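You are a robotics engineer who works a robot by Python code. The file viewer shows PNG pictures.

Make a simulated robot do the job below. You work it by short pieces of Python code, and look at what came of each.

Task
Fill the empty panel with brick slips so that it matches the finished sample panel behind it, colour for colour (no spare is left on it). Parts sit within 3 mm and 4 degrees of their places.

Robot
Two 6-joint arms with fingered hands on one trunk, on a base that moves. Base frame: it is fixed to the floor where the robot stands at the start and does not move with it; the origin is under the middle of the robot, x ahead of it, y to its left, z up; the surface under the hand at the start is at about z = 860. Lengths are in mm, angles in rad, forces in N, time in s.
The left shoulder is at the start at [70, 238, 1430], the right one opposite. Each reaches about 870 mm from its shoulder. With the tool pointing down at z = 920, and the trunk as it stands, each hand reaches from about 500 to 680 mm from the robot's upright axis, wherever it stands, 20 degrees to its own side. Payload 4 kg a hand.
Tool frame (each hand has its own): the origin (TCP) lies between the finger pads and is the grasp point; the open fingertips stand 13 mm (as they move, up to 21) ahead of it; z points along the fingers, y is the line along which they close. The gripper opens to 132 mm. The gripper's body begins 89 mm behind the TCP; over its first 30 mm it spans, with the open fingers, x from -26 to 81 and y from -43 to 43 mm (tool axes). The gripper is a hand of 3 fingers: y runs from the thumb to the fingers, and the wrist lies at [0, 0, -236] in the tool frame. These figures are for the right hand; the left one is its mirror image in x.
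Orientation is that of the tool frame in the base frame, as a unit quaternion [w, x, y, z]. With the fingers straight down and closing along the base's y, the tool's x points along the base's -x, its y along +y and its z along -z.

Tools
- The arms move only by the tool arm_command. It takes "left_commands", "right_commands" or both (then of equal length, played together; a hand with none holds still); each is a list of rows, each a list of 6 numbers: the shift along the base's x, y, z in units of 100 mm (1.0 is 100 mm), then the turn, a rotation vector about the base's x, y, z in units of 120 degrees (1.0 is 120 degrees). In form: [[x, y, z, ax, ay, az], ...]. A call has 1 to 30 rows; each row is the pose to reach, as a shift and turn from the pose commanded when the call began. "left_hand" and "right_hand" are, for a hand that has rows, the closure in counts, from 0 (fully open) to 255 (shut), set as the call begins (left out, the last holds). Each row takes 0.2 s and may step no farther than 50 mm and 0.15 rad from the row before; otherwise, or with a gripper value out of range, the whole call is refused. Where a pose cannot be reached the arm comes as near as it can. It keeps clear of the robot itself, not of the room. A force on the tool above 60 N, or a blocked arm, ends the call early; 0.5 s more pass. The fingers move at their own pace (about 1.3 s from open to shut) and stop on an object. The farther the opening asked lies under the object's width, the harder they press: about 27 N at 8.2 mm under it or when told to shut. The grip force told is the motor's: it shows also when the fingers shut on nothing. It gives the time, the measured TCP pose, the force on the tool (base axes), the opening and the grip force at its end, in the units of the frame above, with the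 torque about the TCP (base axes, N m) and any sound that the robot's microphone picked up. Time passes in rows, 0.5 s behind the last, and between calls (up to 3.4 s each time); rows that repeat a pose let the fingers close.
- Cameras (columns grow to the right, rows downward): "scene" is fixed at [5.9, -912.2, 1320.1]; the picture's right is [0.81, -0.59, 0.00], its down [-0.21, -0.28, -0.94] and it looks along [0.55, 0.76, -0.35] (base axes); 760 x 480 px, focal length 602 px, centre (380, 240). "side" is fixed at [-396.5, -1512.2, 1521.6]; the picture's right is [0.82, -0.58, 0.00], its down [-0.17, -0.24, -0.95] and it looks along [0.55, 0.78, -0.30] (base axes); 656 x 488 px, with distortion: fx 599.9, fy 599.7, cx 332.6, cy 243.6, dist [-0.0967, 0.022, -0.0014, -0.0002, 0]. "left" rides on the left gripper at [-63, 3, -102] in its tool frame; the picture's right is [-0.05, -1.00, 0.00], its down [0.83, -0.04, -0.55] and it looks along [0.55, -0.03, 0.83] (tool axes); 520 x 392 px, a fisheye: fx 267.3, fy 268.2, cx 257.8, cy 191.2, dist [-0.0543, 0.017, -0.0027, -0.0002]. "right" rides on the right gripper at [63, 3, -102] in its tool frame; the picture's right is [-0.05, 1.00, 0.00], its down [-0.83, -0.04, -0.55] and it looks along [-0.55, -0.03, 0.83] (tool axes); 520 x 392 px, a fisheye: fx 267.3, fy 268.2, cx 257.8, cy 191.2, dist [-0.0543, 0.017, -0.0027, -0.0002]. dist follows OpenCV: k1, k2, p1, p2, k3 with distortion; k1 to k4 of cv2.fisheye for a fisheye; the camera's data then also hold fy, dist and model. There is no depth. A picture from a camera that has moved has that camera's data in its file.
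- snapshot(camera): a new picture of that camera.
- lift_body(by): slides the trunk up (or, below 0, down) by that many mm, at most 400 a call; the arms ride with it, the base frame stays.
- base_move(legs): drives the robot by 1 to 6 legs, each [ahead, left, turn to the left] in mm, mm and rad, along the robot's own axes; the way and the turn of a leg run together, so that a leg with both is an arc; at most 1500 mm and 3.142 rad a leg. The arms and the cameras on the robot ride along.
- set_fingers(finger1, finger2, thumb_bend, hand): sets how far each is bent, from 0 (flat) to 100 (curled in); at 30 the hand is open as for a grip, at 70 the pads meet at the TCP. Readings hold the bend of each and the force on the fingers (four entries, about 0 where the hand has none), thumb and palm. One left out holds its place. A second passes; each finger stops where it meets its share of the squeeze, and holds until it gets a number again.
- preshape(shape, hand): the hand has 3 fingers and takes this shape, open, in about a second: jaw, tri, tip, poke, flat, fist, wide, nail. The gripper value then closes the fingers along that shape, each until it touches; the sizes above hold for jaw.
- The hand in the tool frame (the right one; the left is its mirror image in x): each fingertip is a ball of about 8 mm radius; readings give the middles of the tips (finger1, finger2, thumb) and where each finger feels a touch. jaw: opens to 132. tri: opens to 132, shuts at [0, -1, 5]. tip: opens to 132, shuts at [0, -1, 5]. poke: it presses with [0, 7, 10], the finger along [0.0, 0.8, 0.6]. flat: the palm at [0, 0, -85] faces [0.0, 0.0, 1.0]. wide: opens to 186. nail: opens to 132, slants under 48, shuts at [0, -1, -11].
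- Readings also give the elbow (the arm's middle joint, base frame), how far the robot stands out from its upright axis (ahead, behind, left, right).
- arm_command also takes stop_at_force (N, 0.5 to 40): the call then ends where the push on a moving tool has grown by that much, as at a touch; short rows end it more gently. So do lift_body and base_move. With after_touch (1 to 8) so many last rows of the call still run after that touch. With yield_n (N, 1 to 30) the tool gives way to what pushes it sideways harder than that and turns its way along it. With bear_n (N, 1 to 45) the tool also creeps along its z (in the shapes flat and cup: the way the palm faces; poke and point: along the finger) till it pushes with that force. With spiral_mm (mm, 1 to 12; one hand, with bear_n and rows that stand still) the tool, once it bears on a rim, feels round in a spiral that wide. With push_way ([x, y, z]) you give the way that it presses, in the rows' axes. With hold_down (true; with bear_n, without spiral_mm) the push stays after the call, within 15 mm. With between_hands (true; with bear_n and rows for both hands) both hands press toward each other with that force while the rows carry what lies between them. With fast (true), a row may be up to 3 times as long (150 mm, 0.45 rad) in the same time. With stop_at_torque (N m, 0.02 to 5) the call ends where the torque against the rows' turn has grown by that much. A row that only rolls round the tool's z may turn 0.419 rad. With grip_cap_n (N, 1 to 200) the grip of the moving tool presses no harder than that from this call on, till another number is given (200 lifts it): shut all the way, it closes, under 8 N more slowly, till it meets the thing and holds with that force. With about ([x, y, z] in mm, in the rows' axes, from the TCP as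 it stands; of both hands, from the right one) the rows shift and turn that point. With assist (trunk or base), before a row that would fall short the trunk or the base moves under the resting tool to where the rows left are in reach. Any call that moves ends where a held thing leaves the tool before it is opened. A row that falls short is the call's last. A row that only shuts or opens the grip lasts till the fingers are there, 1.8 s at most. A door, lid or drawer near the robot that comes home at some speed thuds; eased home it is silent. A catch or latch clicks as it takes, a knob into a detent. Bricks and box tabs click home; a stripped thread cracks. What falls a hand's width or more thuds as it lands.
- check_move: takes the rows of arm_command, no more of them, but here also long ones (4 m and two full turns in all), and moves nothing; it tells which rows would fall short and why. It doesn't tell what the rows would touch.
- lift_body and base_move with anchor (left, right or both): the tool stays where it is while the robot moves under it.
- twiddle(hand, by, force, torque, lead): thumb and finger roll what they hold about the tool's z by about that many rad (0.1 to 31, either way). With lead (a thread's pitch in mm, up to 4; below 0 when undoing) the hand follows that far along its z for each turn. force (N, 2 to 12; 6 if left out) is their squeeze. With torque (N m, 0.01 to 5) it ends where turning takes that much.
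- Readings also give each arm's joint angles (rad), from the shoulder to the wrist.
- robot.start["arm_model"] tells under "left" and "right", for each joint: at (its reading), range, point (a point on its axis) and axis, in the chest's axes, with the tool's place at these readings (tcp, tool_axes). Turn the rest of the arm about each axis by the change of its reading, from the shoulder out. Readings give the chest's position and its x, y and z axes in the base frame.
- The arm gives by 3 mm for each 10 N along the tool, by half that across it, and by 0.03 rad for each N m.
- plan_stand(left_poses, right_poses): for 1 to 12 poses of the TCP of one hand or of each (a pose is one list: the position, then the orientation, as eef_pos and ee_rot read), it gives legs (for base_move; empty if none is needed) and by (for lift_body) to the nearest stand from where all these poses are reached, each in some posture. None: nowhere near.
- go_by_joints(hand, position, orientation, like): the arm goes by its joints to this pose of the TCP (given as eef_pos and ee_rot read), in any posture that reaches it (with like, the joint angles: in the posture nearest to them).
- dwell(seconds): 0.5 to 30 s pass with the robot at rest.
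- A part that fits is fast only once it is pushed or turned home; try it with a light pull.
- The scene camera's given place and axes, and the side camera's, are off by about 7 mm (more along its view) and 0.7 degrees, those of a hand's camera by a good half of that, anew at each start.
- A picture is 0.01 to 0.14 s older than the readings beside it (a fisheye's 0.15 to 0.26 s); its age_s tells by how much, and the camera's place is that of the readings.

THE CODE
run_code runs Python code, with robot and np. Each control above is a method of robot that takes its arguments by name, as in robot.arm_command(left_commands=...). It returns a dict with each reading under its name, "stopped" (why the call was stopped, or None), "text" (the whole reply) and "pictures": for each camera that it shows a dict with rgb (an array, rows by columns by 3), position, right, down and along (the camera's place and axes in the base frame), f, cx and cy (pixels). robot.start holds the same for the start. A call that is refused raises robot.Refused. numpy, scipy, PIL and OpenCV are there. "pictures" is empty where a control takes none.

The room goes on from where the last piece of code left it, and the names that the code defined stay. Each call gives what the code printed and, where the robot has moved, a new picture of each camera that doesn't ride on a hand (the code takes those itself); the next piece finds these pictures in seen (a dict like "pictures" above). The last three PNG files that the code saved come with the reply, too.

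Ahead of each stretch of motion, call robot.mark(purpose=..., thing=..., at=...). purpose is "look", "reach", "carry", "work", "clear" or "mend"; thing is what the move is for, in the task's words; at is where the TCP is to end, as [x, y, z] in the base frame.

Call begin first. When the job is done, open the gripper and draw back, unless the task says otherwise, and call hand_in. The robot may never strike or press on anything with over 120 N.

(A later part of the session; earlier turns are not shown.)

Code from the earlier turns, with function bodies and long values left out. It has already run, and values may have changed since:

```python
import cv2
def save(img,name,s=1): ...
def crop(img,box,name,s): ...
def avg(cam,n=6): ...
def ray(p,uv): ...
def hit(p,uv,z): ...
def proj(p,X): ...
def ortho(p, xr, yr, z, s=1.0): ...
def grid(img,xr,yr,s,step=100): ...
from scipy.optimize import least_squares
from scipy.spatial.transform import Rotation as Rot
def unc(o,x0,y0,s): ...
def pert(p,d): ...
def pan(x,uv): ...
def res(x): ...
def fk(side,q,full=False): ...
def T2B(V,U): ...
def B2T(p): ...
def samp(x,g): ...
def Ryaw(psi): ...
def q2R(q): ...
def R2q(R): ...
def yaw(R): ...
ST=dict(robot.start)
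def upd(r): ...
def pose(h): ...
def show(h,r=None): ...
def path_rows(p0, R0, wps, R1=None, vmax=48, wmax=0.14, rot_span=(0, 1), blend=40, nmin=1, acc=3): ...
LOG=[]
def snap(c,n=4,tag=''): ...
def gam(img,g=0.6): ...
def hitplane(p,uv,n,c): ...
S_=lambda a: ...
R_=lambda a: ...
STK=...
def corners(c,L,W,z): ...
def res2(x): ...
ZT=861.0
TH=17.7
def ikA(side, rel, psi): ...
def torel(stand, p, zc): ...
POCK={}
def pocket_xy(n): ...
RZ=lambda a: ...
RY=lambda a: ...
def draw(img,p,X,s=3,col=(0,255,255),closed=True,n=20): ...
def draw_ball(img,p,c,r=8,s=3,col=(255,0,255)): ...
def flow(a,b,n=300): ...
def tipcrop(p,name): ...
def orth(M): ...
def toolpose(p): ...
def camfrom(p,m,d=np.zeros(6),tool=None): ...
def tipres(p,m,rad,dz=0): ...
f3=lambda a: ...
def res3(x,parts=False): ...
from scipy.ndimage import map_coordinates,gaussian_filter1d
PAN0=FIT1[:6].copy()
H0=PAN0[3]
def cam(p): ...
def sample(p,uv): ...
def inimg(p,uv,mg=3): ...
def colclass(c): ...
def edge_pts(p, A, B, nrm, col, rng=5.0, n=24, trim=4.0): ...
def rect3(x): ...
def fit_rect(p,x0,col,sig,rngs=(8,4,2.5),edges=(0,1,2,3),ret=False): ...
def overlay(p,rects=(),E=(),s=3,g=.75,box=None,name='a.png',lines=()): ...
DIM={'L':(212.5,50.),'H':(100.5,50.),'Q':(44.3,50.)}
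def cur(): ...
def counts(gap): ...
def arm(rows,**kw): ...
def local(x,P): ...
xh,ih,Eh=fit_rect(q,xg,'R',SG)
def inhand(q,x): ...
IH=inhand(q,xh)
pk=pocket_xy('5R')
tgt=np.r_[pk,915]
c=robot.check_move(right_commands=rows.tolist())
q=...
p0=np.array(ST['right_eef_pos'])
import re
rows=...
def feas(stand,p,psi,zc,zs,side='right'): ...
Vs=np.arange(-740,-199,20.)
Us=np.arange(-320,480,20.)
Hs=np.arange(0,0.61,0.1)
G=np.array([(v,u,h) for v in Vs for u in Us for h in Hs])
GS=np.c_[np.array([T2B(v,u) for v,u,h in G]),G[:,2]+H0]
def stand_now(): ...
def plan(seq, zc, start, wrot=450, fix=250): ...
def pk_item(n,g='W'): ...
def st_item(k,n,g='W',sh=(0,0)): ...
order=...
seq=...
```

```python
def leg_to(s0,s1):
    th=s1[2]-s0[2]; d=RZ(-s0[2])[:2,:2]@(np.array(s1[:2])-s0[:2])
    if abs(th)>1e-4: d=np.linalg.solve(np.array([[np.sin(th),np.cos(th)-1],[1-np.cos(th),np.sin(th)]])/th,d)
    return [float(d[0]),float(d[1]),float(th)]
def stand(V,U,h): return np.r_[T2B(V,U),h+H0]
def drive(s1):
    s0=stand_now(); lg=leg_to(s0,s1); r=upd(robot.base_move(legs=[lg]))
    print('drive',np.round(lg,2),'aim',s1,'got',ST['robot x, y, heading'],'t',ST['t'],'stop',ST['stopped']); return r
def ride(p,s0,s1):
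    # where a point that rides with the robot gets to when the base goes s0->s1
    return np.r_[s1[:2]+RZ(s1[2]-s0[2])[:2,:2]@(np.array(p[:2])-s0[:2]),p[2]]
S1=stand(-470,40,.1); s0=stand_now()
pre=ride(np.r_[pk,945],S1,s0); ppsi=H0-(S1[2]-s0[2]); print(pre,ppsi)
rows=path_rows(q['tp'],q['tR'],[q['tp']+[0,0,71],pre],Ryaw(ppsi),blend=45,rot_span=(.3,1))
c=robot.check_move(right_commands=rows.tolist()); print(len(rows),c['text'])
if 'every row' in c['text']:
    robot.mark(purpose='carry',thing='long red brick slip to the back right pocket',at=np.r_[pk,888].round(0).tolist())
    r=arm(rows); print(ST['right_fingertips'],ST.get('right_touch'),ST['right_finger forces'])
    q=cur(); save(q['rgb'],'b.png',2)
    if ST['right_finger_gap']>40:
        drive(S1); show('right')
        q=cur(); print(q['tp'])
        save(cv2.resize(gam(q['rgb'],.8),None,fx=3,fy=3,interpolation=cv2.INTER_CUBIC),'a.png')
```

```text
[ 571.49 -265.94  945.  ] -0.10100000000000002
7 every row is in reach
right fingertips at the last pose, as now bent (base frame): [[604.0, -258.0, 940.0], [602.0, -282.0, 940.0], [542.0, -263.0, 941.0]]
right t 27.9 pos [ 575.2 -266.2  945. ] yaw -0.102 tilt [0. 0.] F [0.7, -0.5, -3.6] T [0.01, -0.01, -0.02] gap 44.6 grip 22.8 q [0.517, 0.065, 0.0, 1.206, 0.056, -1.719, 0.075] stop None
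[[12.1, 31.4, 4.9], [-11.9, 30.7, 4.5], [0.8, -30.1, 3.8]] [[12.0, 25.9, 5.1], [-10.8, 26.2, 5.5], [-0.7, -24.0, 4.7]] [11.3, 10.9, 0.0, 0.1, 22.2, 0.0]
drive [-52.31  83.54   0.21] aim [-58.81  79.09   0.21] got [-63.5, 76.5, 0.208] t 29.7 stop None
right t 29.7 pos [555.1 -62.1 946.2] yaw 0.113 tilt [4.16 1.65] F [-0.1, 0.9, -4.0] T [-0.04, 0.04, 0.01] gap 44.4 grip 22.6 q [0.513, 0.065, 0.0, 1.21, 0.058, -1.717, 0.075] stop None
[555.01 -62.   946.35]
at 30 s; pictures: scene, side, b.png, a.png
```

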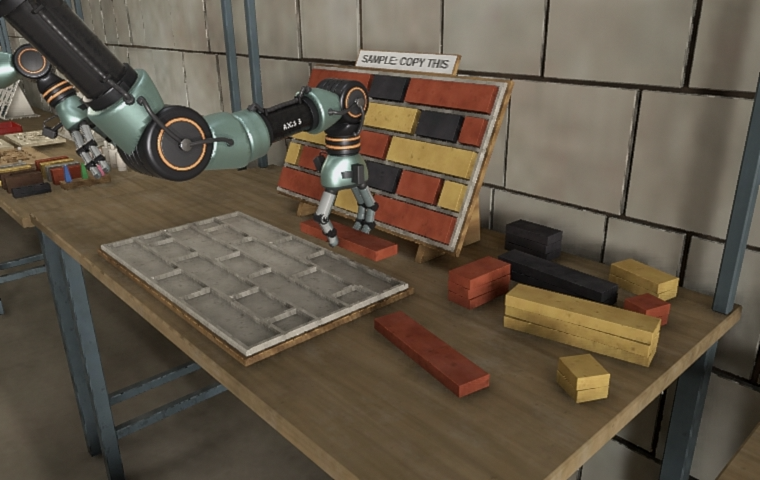

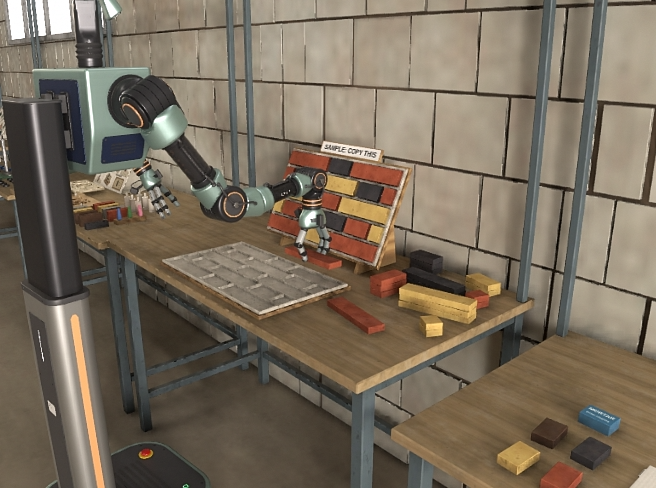

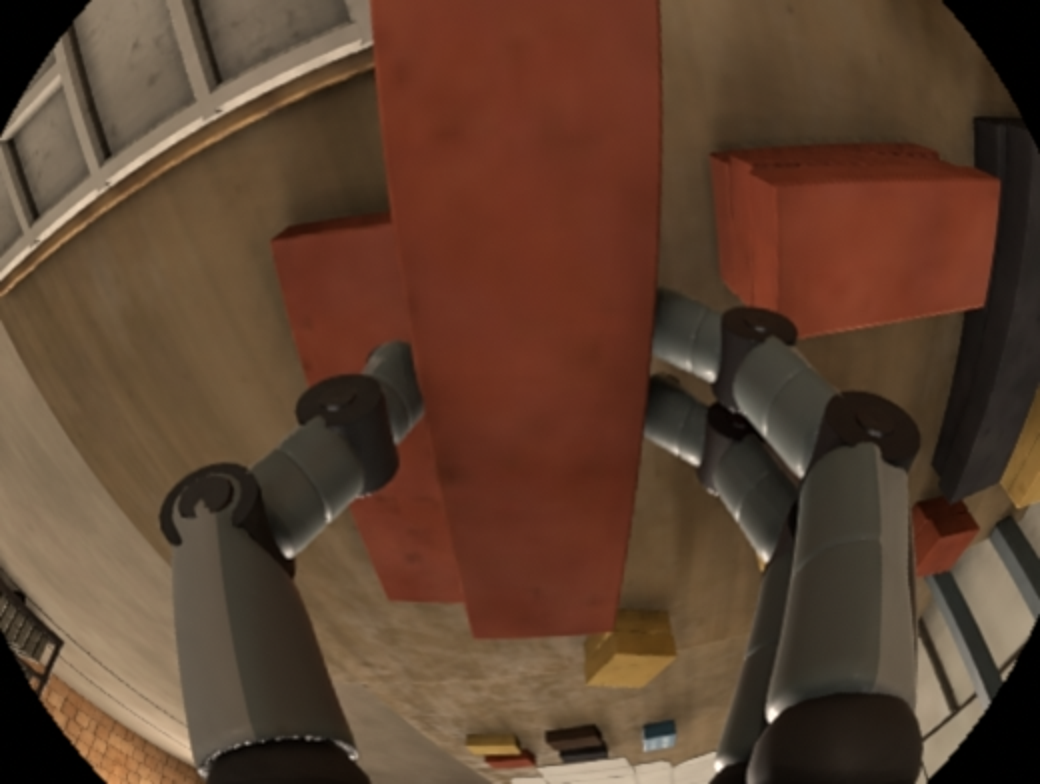

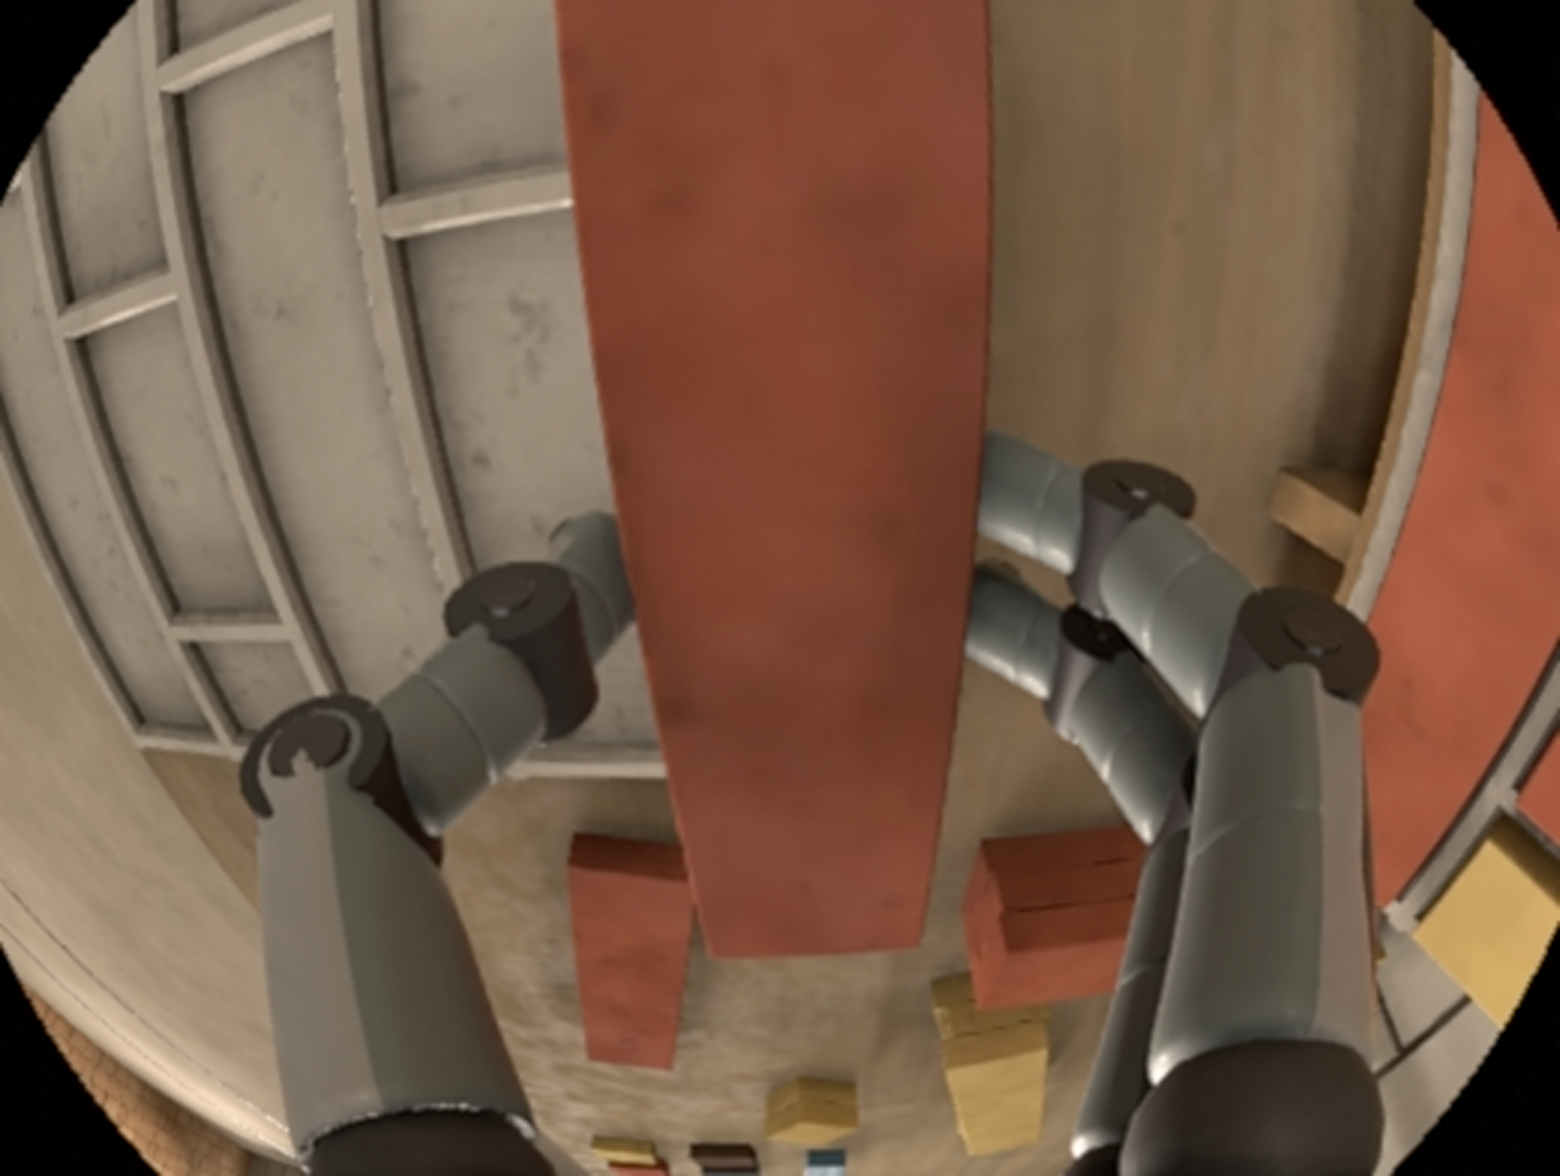

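```python
def PW(P,V,U,dz=0):
    V,U=np.broadcast_arrays(np.array(V,float),np.array(U,float)); c,s=np.cos(P[3]),np.sin(P[3])
    return np.stack([P[0]+c*V-s*U,P[1]+s*V+c*U,P[2]+dz+0*V],-1)
def orthoT(p,P,Vr,Ur,dz=0,s=4):
    UU,VV=np.meshgrid(np.arange(Ur[1],Ur[0],-1/s),np.arange(Vr[1],Vr[0],-1/s))
    uv=proj(p,PW(P,VV,UU,dz).reshape(-1,3)).astype(np.float32)
    return cv2.remap(p['rgb'],uv[:,0].reshape(VV.shape),uv[:,1].reshape(VV.shape),cv2.INTER_CUBIC)
def ribs(P):
    m,pp=P[4],P[5]; L=[((k*pp,-2.5*m),(k*pp,2.5*m)) for k in np.arange(-2.5,2.6)]
    for r_ in range(-2,3):
        for u in ([-2.5,-.5,.5,2.5] if r_%2==0 else [-2.5,-2,-1,1,2,2.5]): L.append((((r_-.5)*pp,u*m),((r_+.5)*pp,u*m)))
    return L
def orthoshow(p,P,Vr,Ur,s=4,dz=0,g=.8):
    img=gam(orthoT(p,P,Vr,Ur,dz,s),g).copy()
    for a,b in ribs(P):
        f=lambda x:(int(round((Ur[1]-x[1])*s*16)),int(round((Vr[1]-x[0])*s*16)))
        cv2.line(img,f(a),f(b),(255,0,0),1,cv2.LINE_AA,4)
    return img
QH=q; Q0=cam(LOG[q['id']-1])
save(orthoshow(q,PAN0,(-175,175),(-310,30),s=3.5),'a.png')
save(orthoshow(Q0,PAN0,(-175,175),(-310,30),s=3.5),'b.png')
crop(gam(q['rgb'],.8),(30,0,200,130),'c.png',9)
```

```text
at 30 s; pictures: a.png, b.png, c.png
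```

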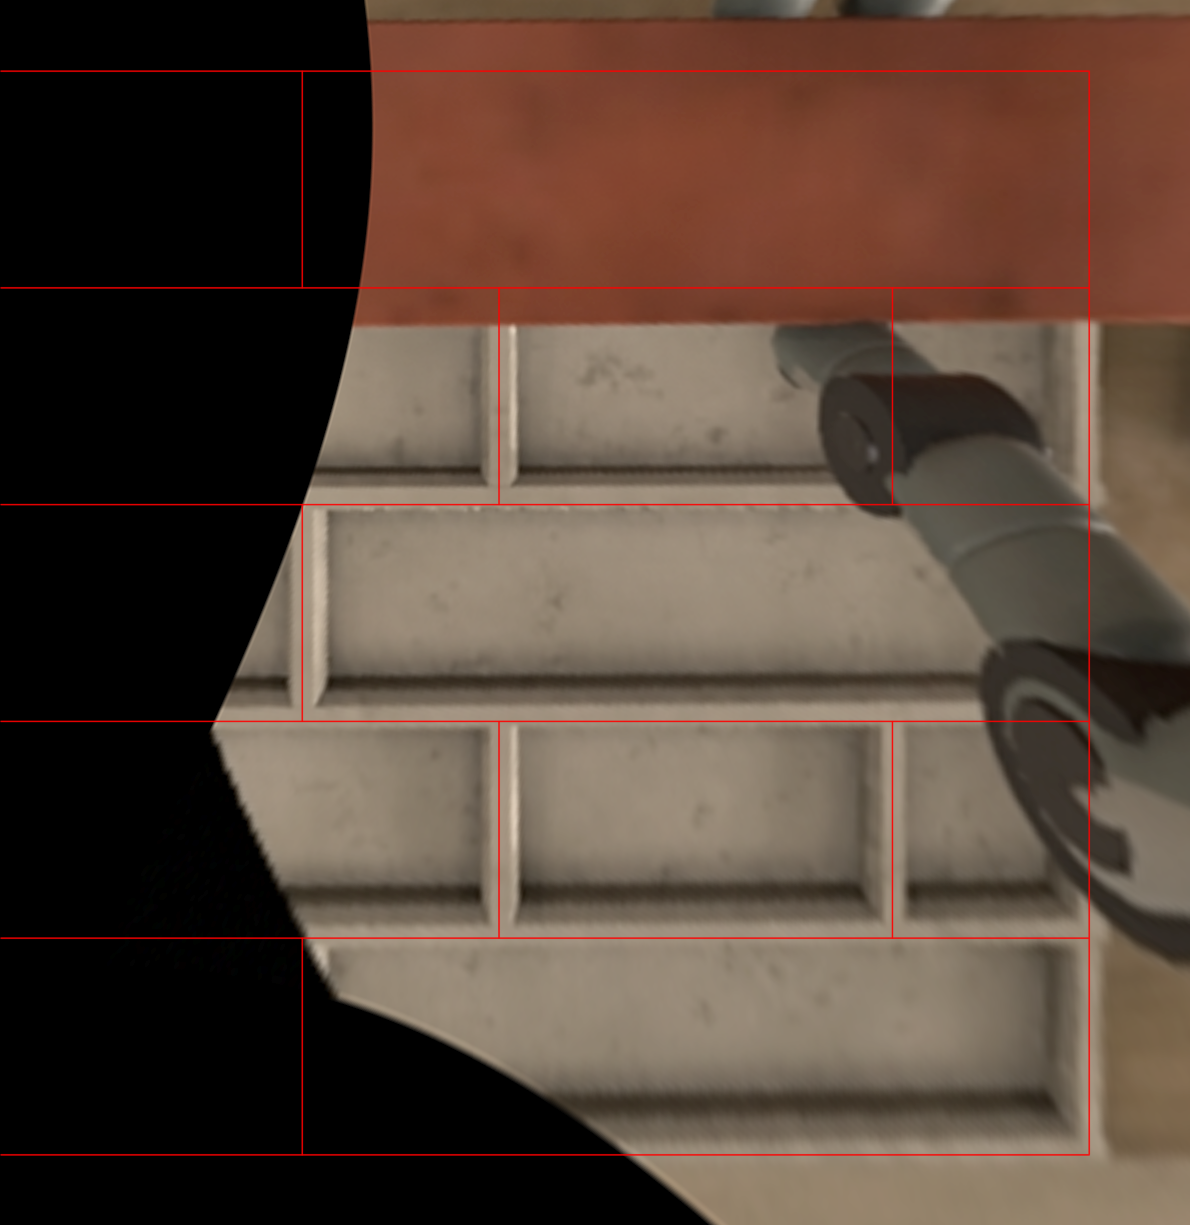

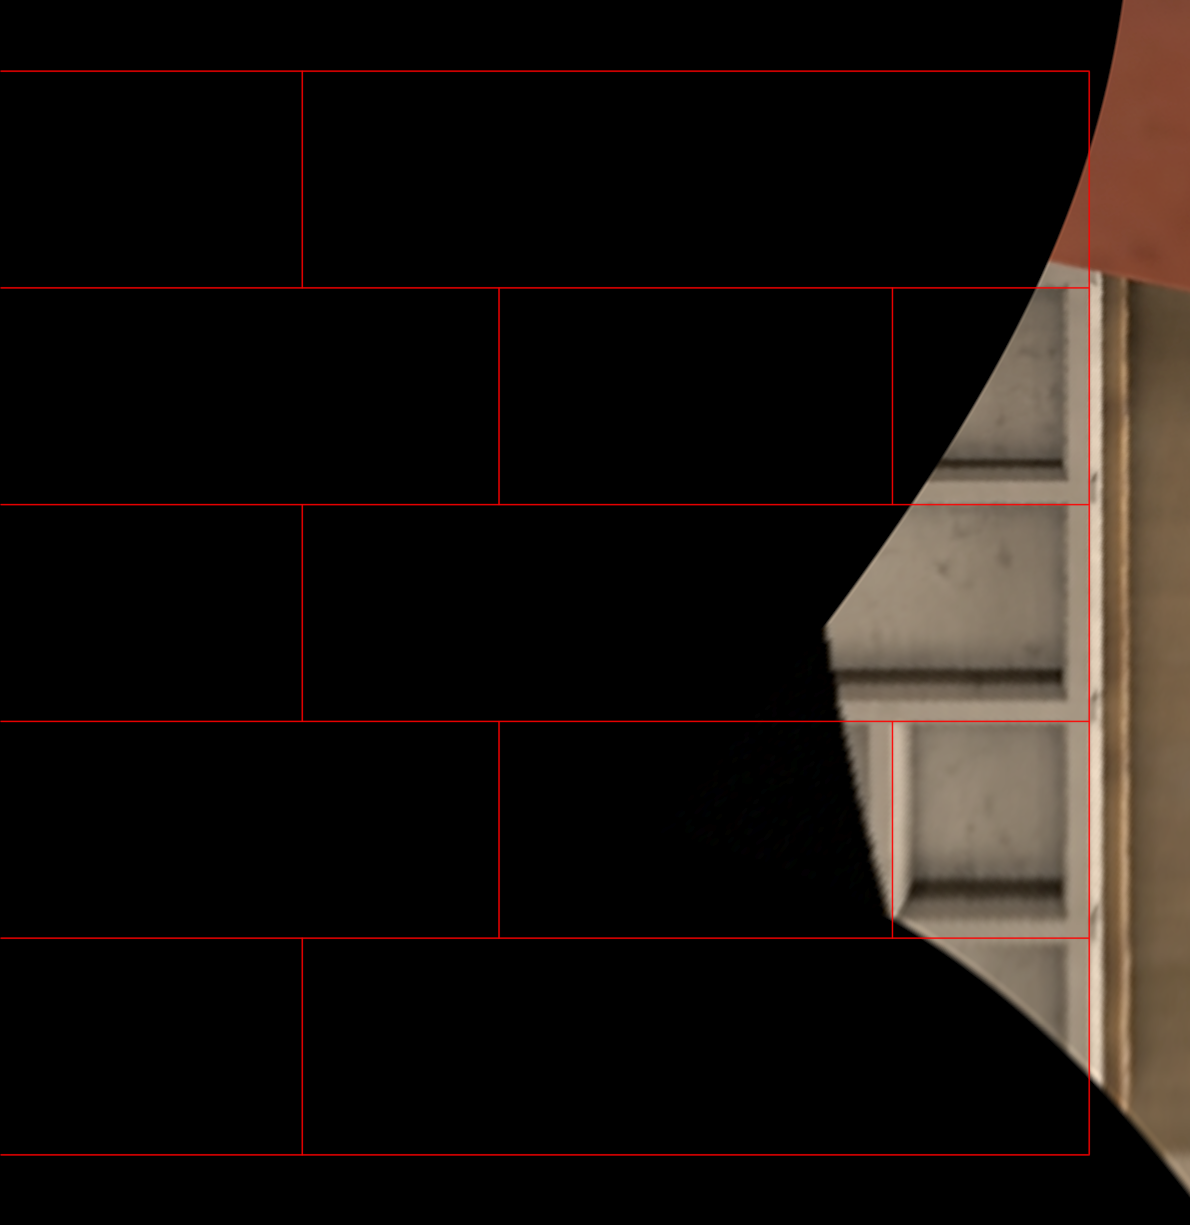

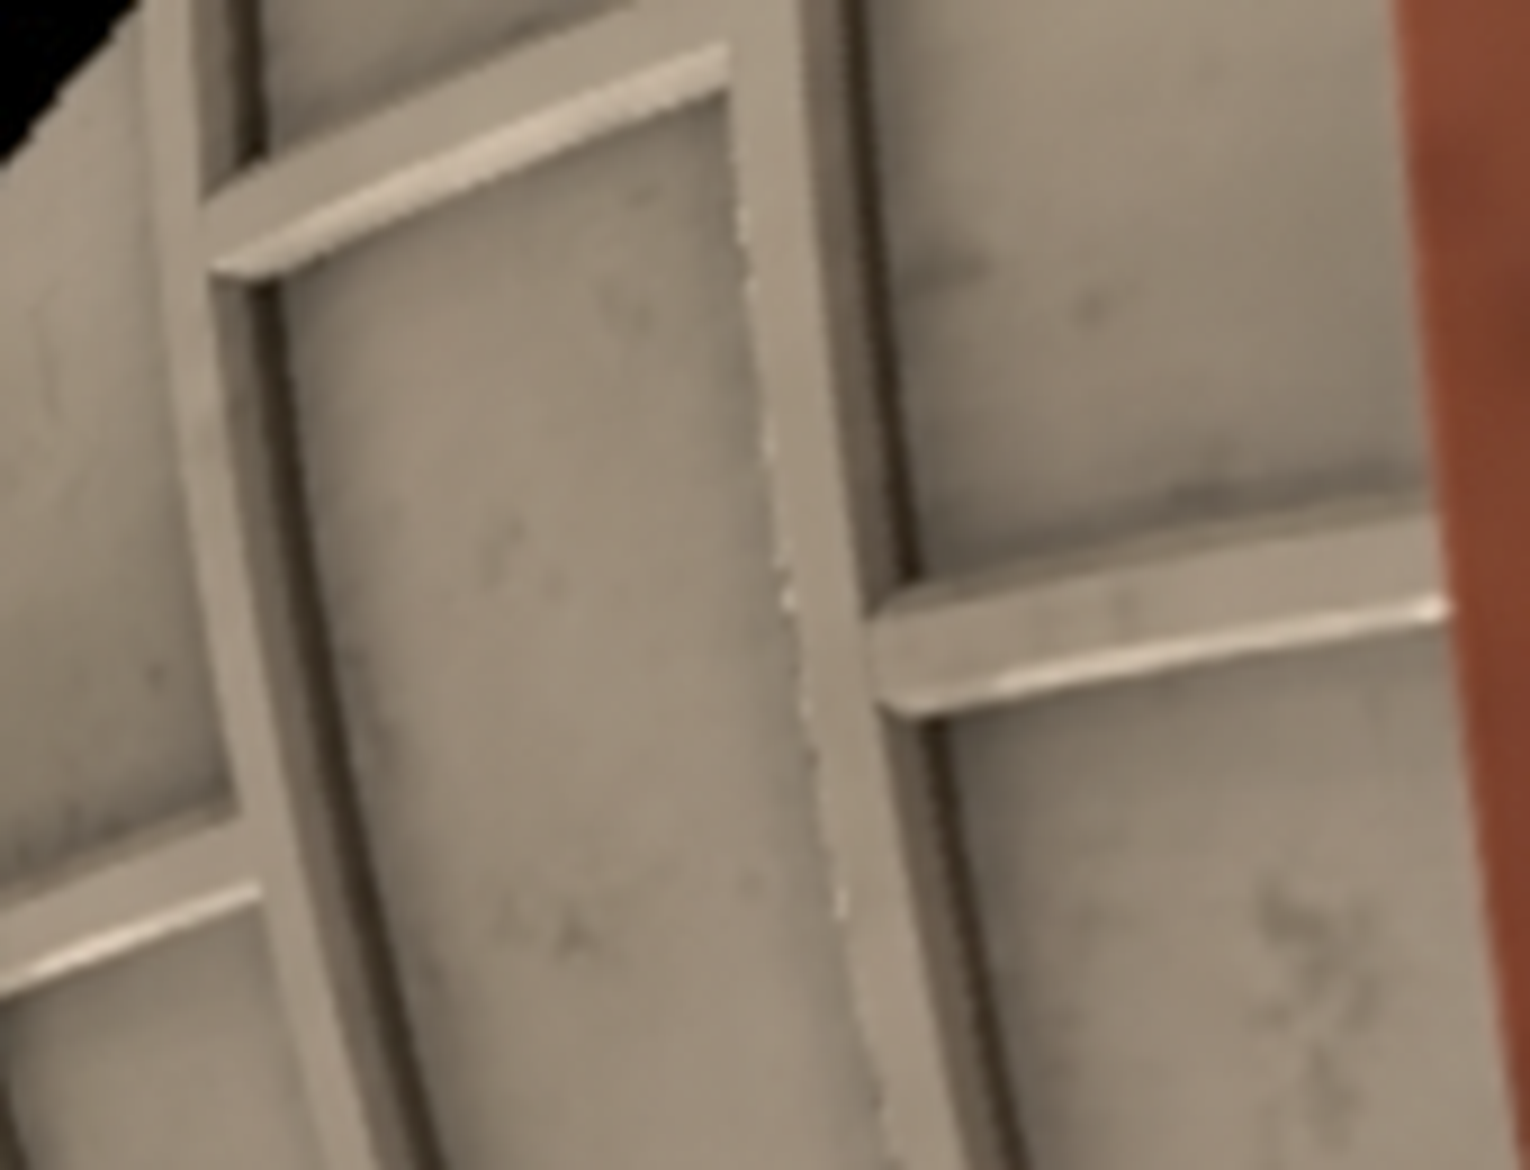

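```python
RIB=dict(a=3.,b=5.,h=7.,hc=3.5)
PLACED={}   # pocket -> (dV,dU,dyaw)
def finger_block(q,X):
    # is the line of sight to X cut by a finger?
    o=q['tR'].T@(q['position']-q['tp']); D=(X-q['tp'])@q['tR']-o; D=D/np.linalg.norm(D,axis=1,keepdims=True); bl=np.zeros(len(X),bool)
    for t in q['tips']:
        sg=np.sign(t[1]); y=abs(t[1]); k=(y-31)/44
        ch=[(t[0],y,t[2],10),(t[0],y+9-9*k,-18,13),(t[0],y+19-26*k,-50,16),(t[0],33,-95,17)]
        for A,B in zip(ch[:-1],ch[1:]):
            for f in np.linspace(0,1,7):
                c=np.array(A)*(1-f)+np.array(B)*f; v=np.array([c[0],sg*c[1],c[2]])-o
                bl|=np.linalg.norm(np.cross(D,v),axis=1)<c[3]
    return bl
def box_block(q,X,x,mg=1.5,th=TH,top=0.):
    R=RZ(x[2])@Rot.from_rotvec([x[6],x[7],0]).as_matrix(); c=np.array([x[0],x[1],x[3]])
    o=(q['position']-c)@R; D=(X-c)@R-o
    lo=np.array([-x[5]/2-mg,-x[4]/2-mg,-th]); hi=np.array([x[5]/2+mg,x[4]/2+mg,top])
    with np.errstate(divide='ignore',invalid='ignore'):
        t1=(lo-o)/D; t2=(hi-o)/D
    tn=np.minimum(t1,t2).max(1); tf=np.maximum(t1,t2).min(1)
    return (tn<tf)&(tn<1)&(tf>0)
def slot(P,n,off=(0,0,0)):
    d=POCK[n]; c=PW(P,d['v']*P[5]+off[0],d['u']*P[4]+off[1]); L,W=DIM[d['k'][1]]
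    return np.array([c[0],c[1],P[3]+off[2],P[2]-RIB['h']+TH,L,W,0,0])
def rib_feats(P,camT,hgt):
    # (V0,U0,axis,side,kind,polarity): rib centre points, and which edge to look for
    m,pp=P[4],P[5]; F=[]
    for k in range(6):
        V=(k-2.5)*pp; r_=k-2
        cr=np.array([-2.5,-.5,.5,2.5] if (r_%2==0 or k==5) else [-2.5,-2,-1,1,2,2.5])*m
        for U in np.arange(-2.5*m+12,2.5*m-10,7):
            if abs(cr-U).min()<14: continue
            s=(camT[0]-V)/hgt
            if s>-.35: F.append((V,U,0,1,0,-1))
            if s>.25 and k<5: F.append((V,U,0,1,1,1))
            if s<-.75 and k<5: F.append((V,U,0,1,0,-1))
    for r_ in range(-2,3):
        for u in ([-2.5,-.5,.5,2.5] if r_%2==0 else [-2.5,-2,-1,1,2,2.5]):
            U=u*m; s=(camT[1]-U)/hgt
            for V in r_*pp+np.arange(-18,19,4):
                if s>.7: F.append((V,U,1,-1,0,-1))
                elif s<.2:
                    F.append((V,U,1,-1,0,1))
                    if s>-.05: F.append((V,U,1,-1,2,-1))
                    elif s<-.15: F.append((V,U,1,-1,1,-1))
                if s>-.35 or s<-.75: F.append((V,U,1,1,0,-1))
    return np.array(F)
def feat_xyz(P,F,R=None):
    R=R or RIB; off=np.where(F[:,4]==0,R['a'],R['b'])*F[:,3]; dz=np.choose(F[:,4].astype(int),[0,-R['h'],-R['hc']])
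    return PW(P,F[:,0]*P[5]/PAN0[5]+off*(F[:,2]==0),F[:,1]*P[4]/PAN0[4]+off*(F[:,2]==1),dz)
def find_ribs(q,P,held,rng):
    d=q['position']-P[:3]; camT=np.r_[RZ(-P[3])@d]; F=rib_feats(PAN0,camT,camT[2]); X=feat_xyz(P,F)
    N=np.where(F[:,2:3]==0,[np.cos(P[3]),np.sin(P[3]),0],[-np.sin(P[3]),np.cos(P[3]),0])*F[:,3:4]; T=np.cross(N,[0,0,1])
    u0=proj(q,X); ok=inimg(q,u0,7)&(np.linalg.norm(X-q['position'],axis=1)<330)
    if 'tips' in q: ok&=~finger_block(q,X)
    for x in ([held] if held is not None else [])+[slot(P,n,o) for n,o in PLACED.items()]:
        for e in(-2.5,0,2.5): ok&=~box_block(q,X+e*N,x,mg=1.)
    F,X,N,T,u0=F[ok],X[ok],N[ok],T[ok],u0[ok]
    if not len(F): return F,np.zeros((0,2)),np.zeros((0,2))
    tg=proj(q,X+T)-u0; tg/=np.linalg.norm(tg,axis=1,keepdims=True); nn=np.c_[-tg[:,1],tg[:,0]]
    sc=((proj(q,X+N)-u0)*nn).sum(1); nn*=np.sign(sc)[:,None]; sc=abs(sc)
    ss=np.arange(-12,12.01,.25); uv=u0[:,None]+ss[None,:,None]*nn[:,None]
    pr=np.mean([sample(q,uv+k*tg[:,None]) for k in(-1.5,-.5,.5,1.5)],0).mean(2)
    g=gaussian_filter1d(pr,2,axis=1,order=1)*4*F[:,5:6]; keep=[];U=[]
    for i in range(len(F)):
        pk_=np.where((g[i,1:-1]>g[i,:-2])&(g[i,1:-1]>=g[i,2:])&(g[i,1:-1]>3.5)&(abs(ss[1:-1])<=max(rng*sc[i],.9)))[0]+1
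        if not len(pk_): continue
        j=pk_[np.argmin(abs(ss[pk_]))]; dd=(g[i,j-1]-g[i,j+1])/(2*(g[i,j-1]-2*g[i,j]+g[i,j+1])-1e-9)
        keep.append(i); U.append(u0[i]+(ss[j]+dd*.25)*nn[i])
    return F[keep],np.array(U).reshape(-1,2),nn[keep]
def tilted(q,t):
    if not np.any(t): return q
    return pert(q,np.r_[0,0,0,t[0],t[1],0])
def fit_panel(q,P0_,held=None,rngs=(3,2,1.3,1.),sig=(4,4,.8,.01,.002,.002),verbose=True,search=True):
    P=P0_.copy(); sig=np.array(sig); y=np.zeros(6)
    mk=lambda y:np.r_[P0_[:4]+y[:4],P0_[4:]]
    if search:
        for ax in(0,1):
            e=RZ(P[3])[:,ax]; best=None; sc_=[]
            for d in np.arange(-6,6.1,1):
                yy=y.copy(); yy[:2]+=e[:2]*d; F,_,_=find_ribs(q,mk(yy),held,.8); sc_.append((F[:,2]==ax).sum() if len(F) else 0)
            sc_=np.array(sc_)*np.exp(-np.arange(-6,7)**2/200); y[:2]+=e[:2]*(np.argmax(sc_)-6)*(max(sc_)>3)
        rngs=(1.5,1.2,1.)
    for rng in rngs:
        F,U,nn=find_ribs(tilted(q,y[4:]),mk(y),held,rng)
        rs=lambda y:((proj(tilted(q,y[4:]),feat_xyz(mk(y),F))-U)*nn).sum(1)
        y=least_squares(lambda y:np.r_[rs(y)/.5,3*y/sig],y,loss='cauchy',x_scale=sig).x
    r=rs(y); P=mk(y)
    if verbose: print('panel dV,dU',RZ(-P[3])[:2,:2]@(P[:2]-PAN0[:2]),'dz %.2f dyaw %.4f'%(P[2]-PAN0[2],P[3]-PAN0[3]),'tilt',y[4:]*1000,'n',(F[:,2]==0).sum(),(F[:,2]==1).sum(),'med',np.median(abs(r)).round(2))
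    return P,(F,U,nn,r),tilted(q,y[4:])
def held_guess(q,IH,k):
    c=q['tp']+q['tR']@IH[0]; R=q['tR']@IH[1]; yw=np.arctan2(R[1,0],R[0,0]); rv=Rot.from_matrix(RZ(-yw)@R).as_rotvec()
    return np.array([c[0],c[1],yw,c[2],*DIM[k[1]],rv[0],rv[1]])
DATA=[]
for qq,nm in[(QH,'a.png'),(Q0,'b.png')]:
    xh=held_guess(qq,IH,'RL'); xh,ih,Eh=fit_rect(qq,xh,'R',[3,3,.05,1.5,.01,.01,.01,.01]); print('held',xh,xh[6:]*1000,inhand(qq,xh)[0],ih)
    P,o,qt=fit_panel(qq,PAN0,xh); DATA.append((qq,P,o))
    F,U,nn,r=o
    for key in sorted(set(map(tuple,F[:,2:]))):
        m=(F[:,2:]==key).all(1); print('  ',np.array(key),m.sum(),np.median(r[m]).round(2),r[m].std().round(2))
    overlay(qt,[rect3(xh)],[(0,np.c_[r,U])],s=3,name=nm,lines=[PW(P,*np.array([a,b]).T) for a,b in ribs(P)])
```

```text
held [555.16 -58.86   0.12 949.89 212.5   50.    -0.02   0.  ] [-16.86   4.54] [ 3.11  0.52 -3.54] [(1, 43, -0.09, 0.29), (2, 16, -0.01, 0.06), (3, 43, -0.07, 0.26)]
panel dV,dU [ 2.89 -1.17] dz -0.04 dyaw 0.0015 tilt [-4.61 -4.08] n 125 121 med 0.21
   [ 0.  1.  0. -1.] 62 0.34 0.12
   [0. 1. 1. 1.] 63 -0.25 0.08
   [ 1. -1.  0. -1.] 19 -0.06 0.16
   [ 1. -1.  0.  1.] 29 0.1 0.08
   [ 1. -1.  1. -1.] 10 -0.25 0.08
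   [ 1. -1.  2. -1.] 19 -0.31 0.11
   [ 1.  1.  0. -1.] 44 -0.1 0.18
held [ 575.33 -268.78   -0.1   949.7   212.5    50.      0.01    0.01] [9.24 8.86] [-1.93  0.89 -3.69] [(1, 44, 0.0, 0.21), (2, 16, -0.01, 0.11), (3, 45, 0.05, 0.44)]
panel dV,dU [5.51 2.37] dz 2.75 dyaw 0.0005 tilt [0.05 0.19] n 23 103 med 0.28
   [ 0.  1.  0. -1.] 10 0.22 0.17
   [0. 1. 1. 1.] 13 -0.47 0.22
   [ 1. -1.  0.  1.] 32 0.09 0.05
   [ 1. -1.  1. -1.] 41 -0.44 0.27
   [ 1.  1.  0. -1.] 30 -0.23 0.21
at 30 s; pictures: a.png, b.png
```

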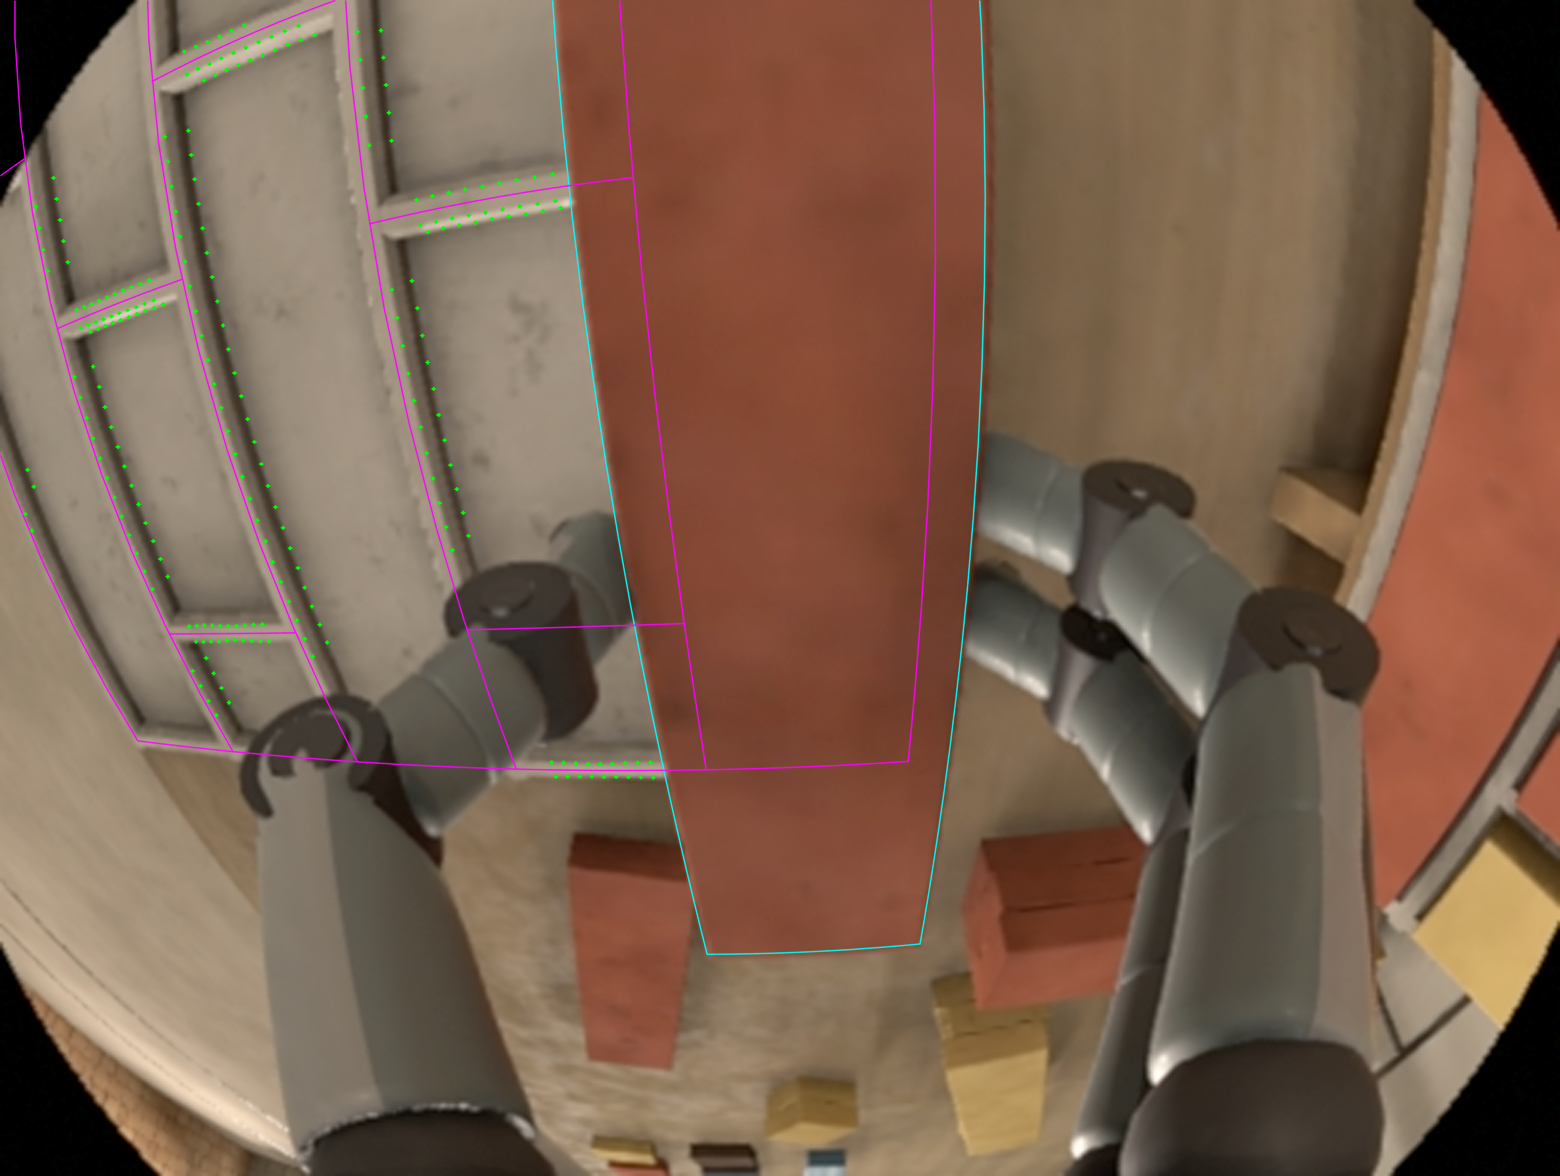

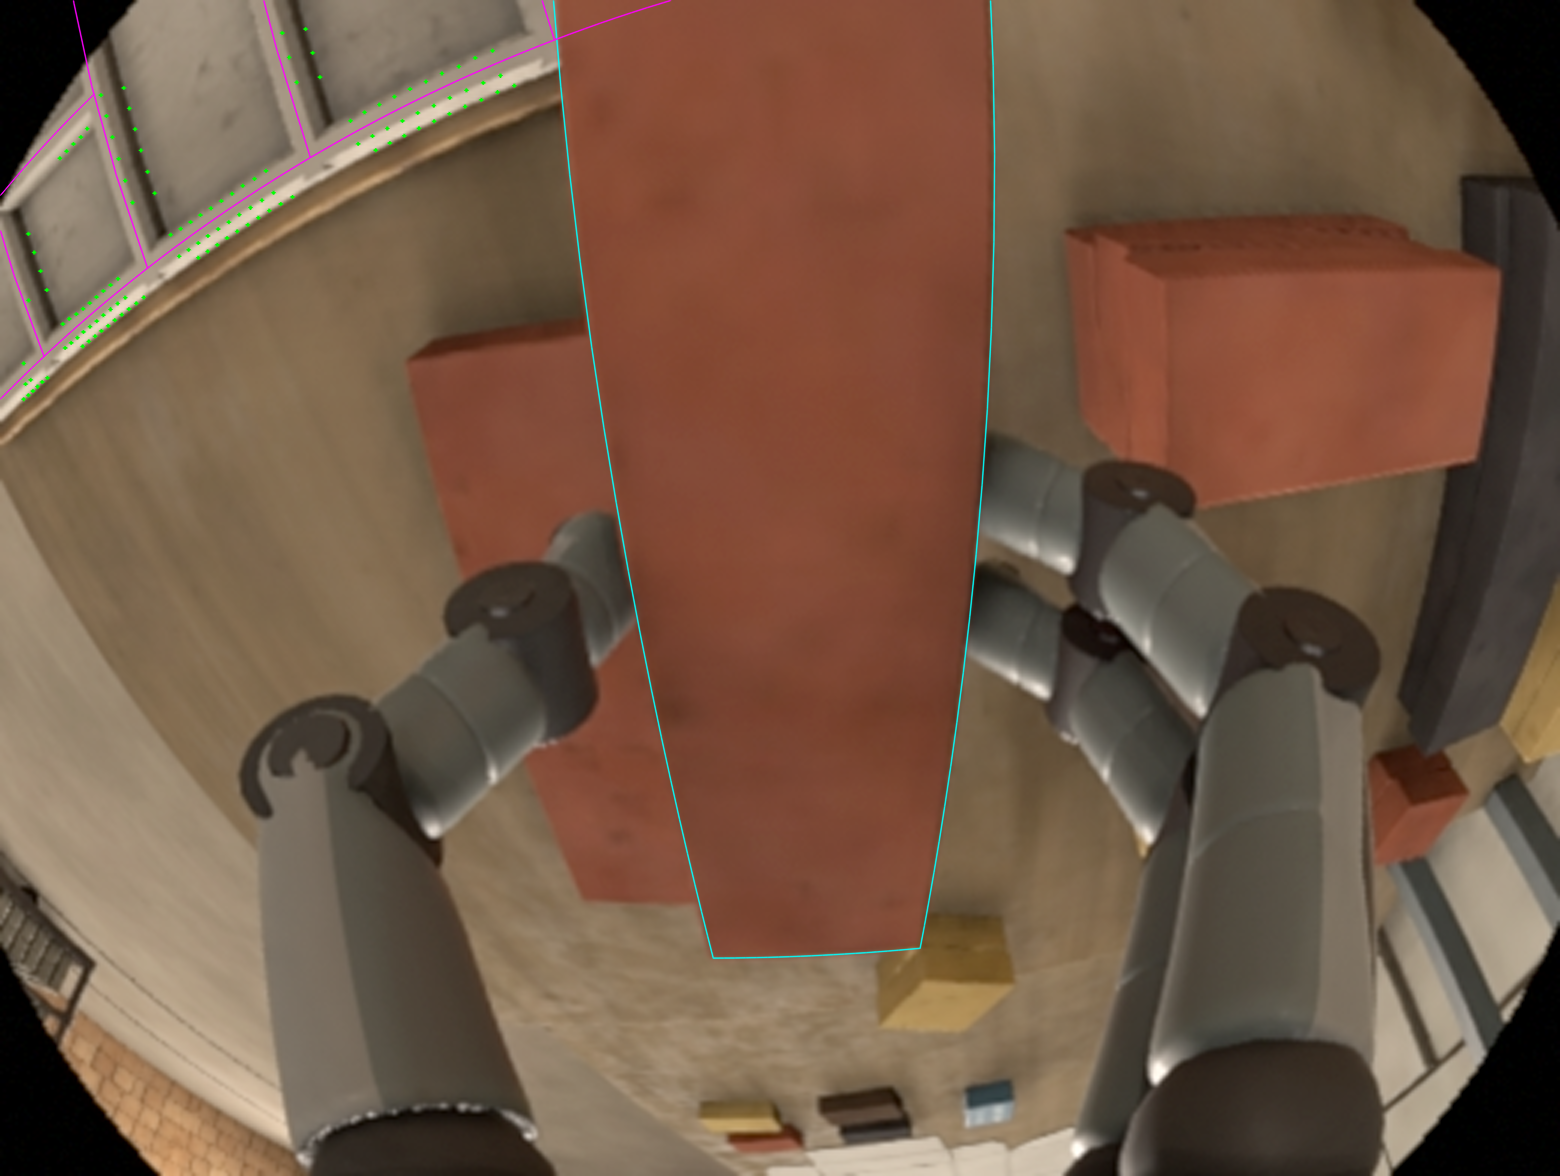

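```python
def held_fit(q,IH,k,verbose=True):
    # the slip cannot slide along the fingers: keep its axial place and depth, fit the rest
    x0=held_guess(q,IH,k); x,info,E=fit_rect(q,x0,k[0],[3,3,.05,.3,.01,.01,.002,.01])
    ih=inhand(q,x); 
    if verbose: print('held in hand',ih[0],'was',IH[0],'yaw in hand %.4f'%(x[2]-yaw(q['tR'])),info)
    return x,E
def aim(q,P,x,n):
    s_=slot(P,n); d=s_[:2]-x[:2]; dyaw=(s_[2]-x[2]+np.pi/2)%np.pi-np.pi/2
    return d,dyaw
q=QH; P,o,qt=fit_panel(q,PAN0,held_guess(q,IH,'RL'))
x,E=held_fit(q,IH,'RL')
qt['tp']=q['position']+Rot.from_rotvec([-.0046,-.0041,0]).apply(q['tp']-q['position'])
cq=np.array([x[0],x[1],x[3]]); cq=q['position']+Rot.from_rotvec([-.0046,-.0041,0]).apply(cq-q['position']); x2=x.copy(); x2[:2]=cq[:2]
d,dyaw=aim(q,P,x2,'5R'); print(d,dyaw)
dz=(P[2]+7+TH)-x[3]; print(dz)
R1=RZ(dyaw)@q['tR']
rows=path_rows(q['tp'],q['tR'],[q['tp']+np.r_[d,dz]],np.array([0,0,dyaw]),nmin=4)
r=arm(rows)
q=cur(); x,E=held_fit(q,IH,'RL'); P,o,qt=fit_panel(q,PAN0,x); DATA.append((q,P,o)); print(aim(q,P,x,'5R'),x[3]-TH-P[2])
overlay(qt,[rect3(x)],[(0,np.c_[o[3],o[1]])],s=3,lines=[PW(P,*np.array([a,b]).T) for a,b in ribs(P)])
```

```text
panel dV,dU [ 2.91 -1.19] dz -0.03 dyaw 0.0014 tilt [-4.69 -4.11] n 125 118 med 0.21
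held in hand [ 2.95  0.52 -3.49] was [ 0.39 -0.83 -3.23] yaw in hand 0.0036 [(1, 43, -0.1, 0.28), (2, 16, -0.01, 0.06), (3, 43, -0.09, 0.27)]
[ 1.59 -6.18] -0.007725001154215372
-46.225223136174236
right t 31.1 pos [555.1 -71.1 900.8] yaw 0.103 tilt [-2.82 -0.15] F [-0.2, 0.3, -3.4] T [-0.02, -0.01, -0.04] gap 44.4 grip 22.7 q [0.517, 0.072, 0.0, 1.056, 0.063, -1.573, 0.073] stop None
held in hand [ 0.43  0.83 -3.88] was [ 0.39 -0.83 -3.23] yaw in hand 0.0017 [(1, 43, -0.01, 0.13), (2, 16, 0.0, 0.08), (3, 44, -0.01, 0.15)]
panel dV,dU [ 2.6  -2.35] dz -0.07 dyaw 0.0029 tilt [ 1.85 -0.02] n 85 65 med 0.22
(array([0.73, 4.01]), np.float64(0.0058194114039291645)) 7.2117625321185415
at 31 s; pictures: scene, side, a.png
```

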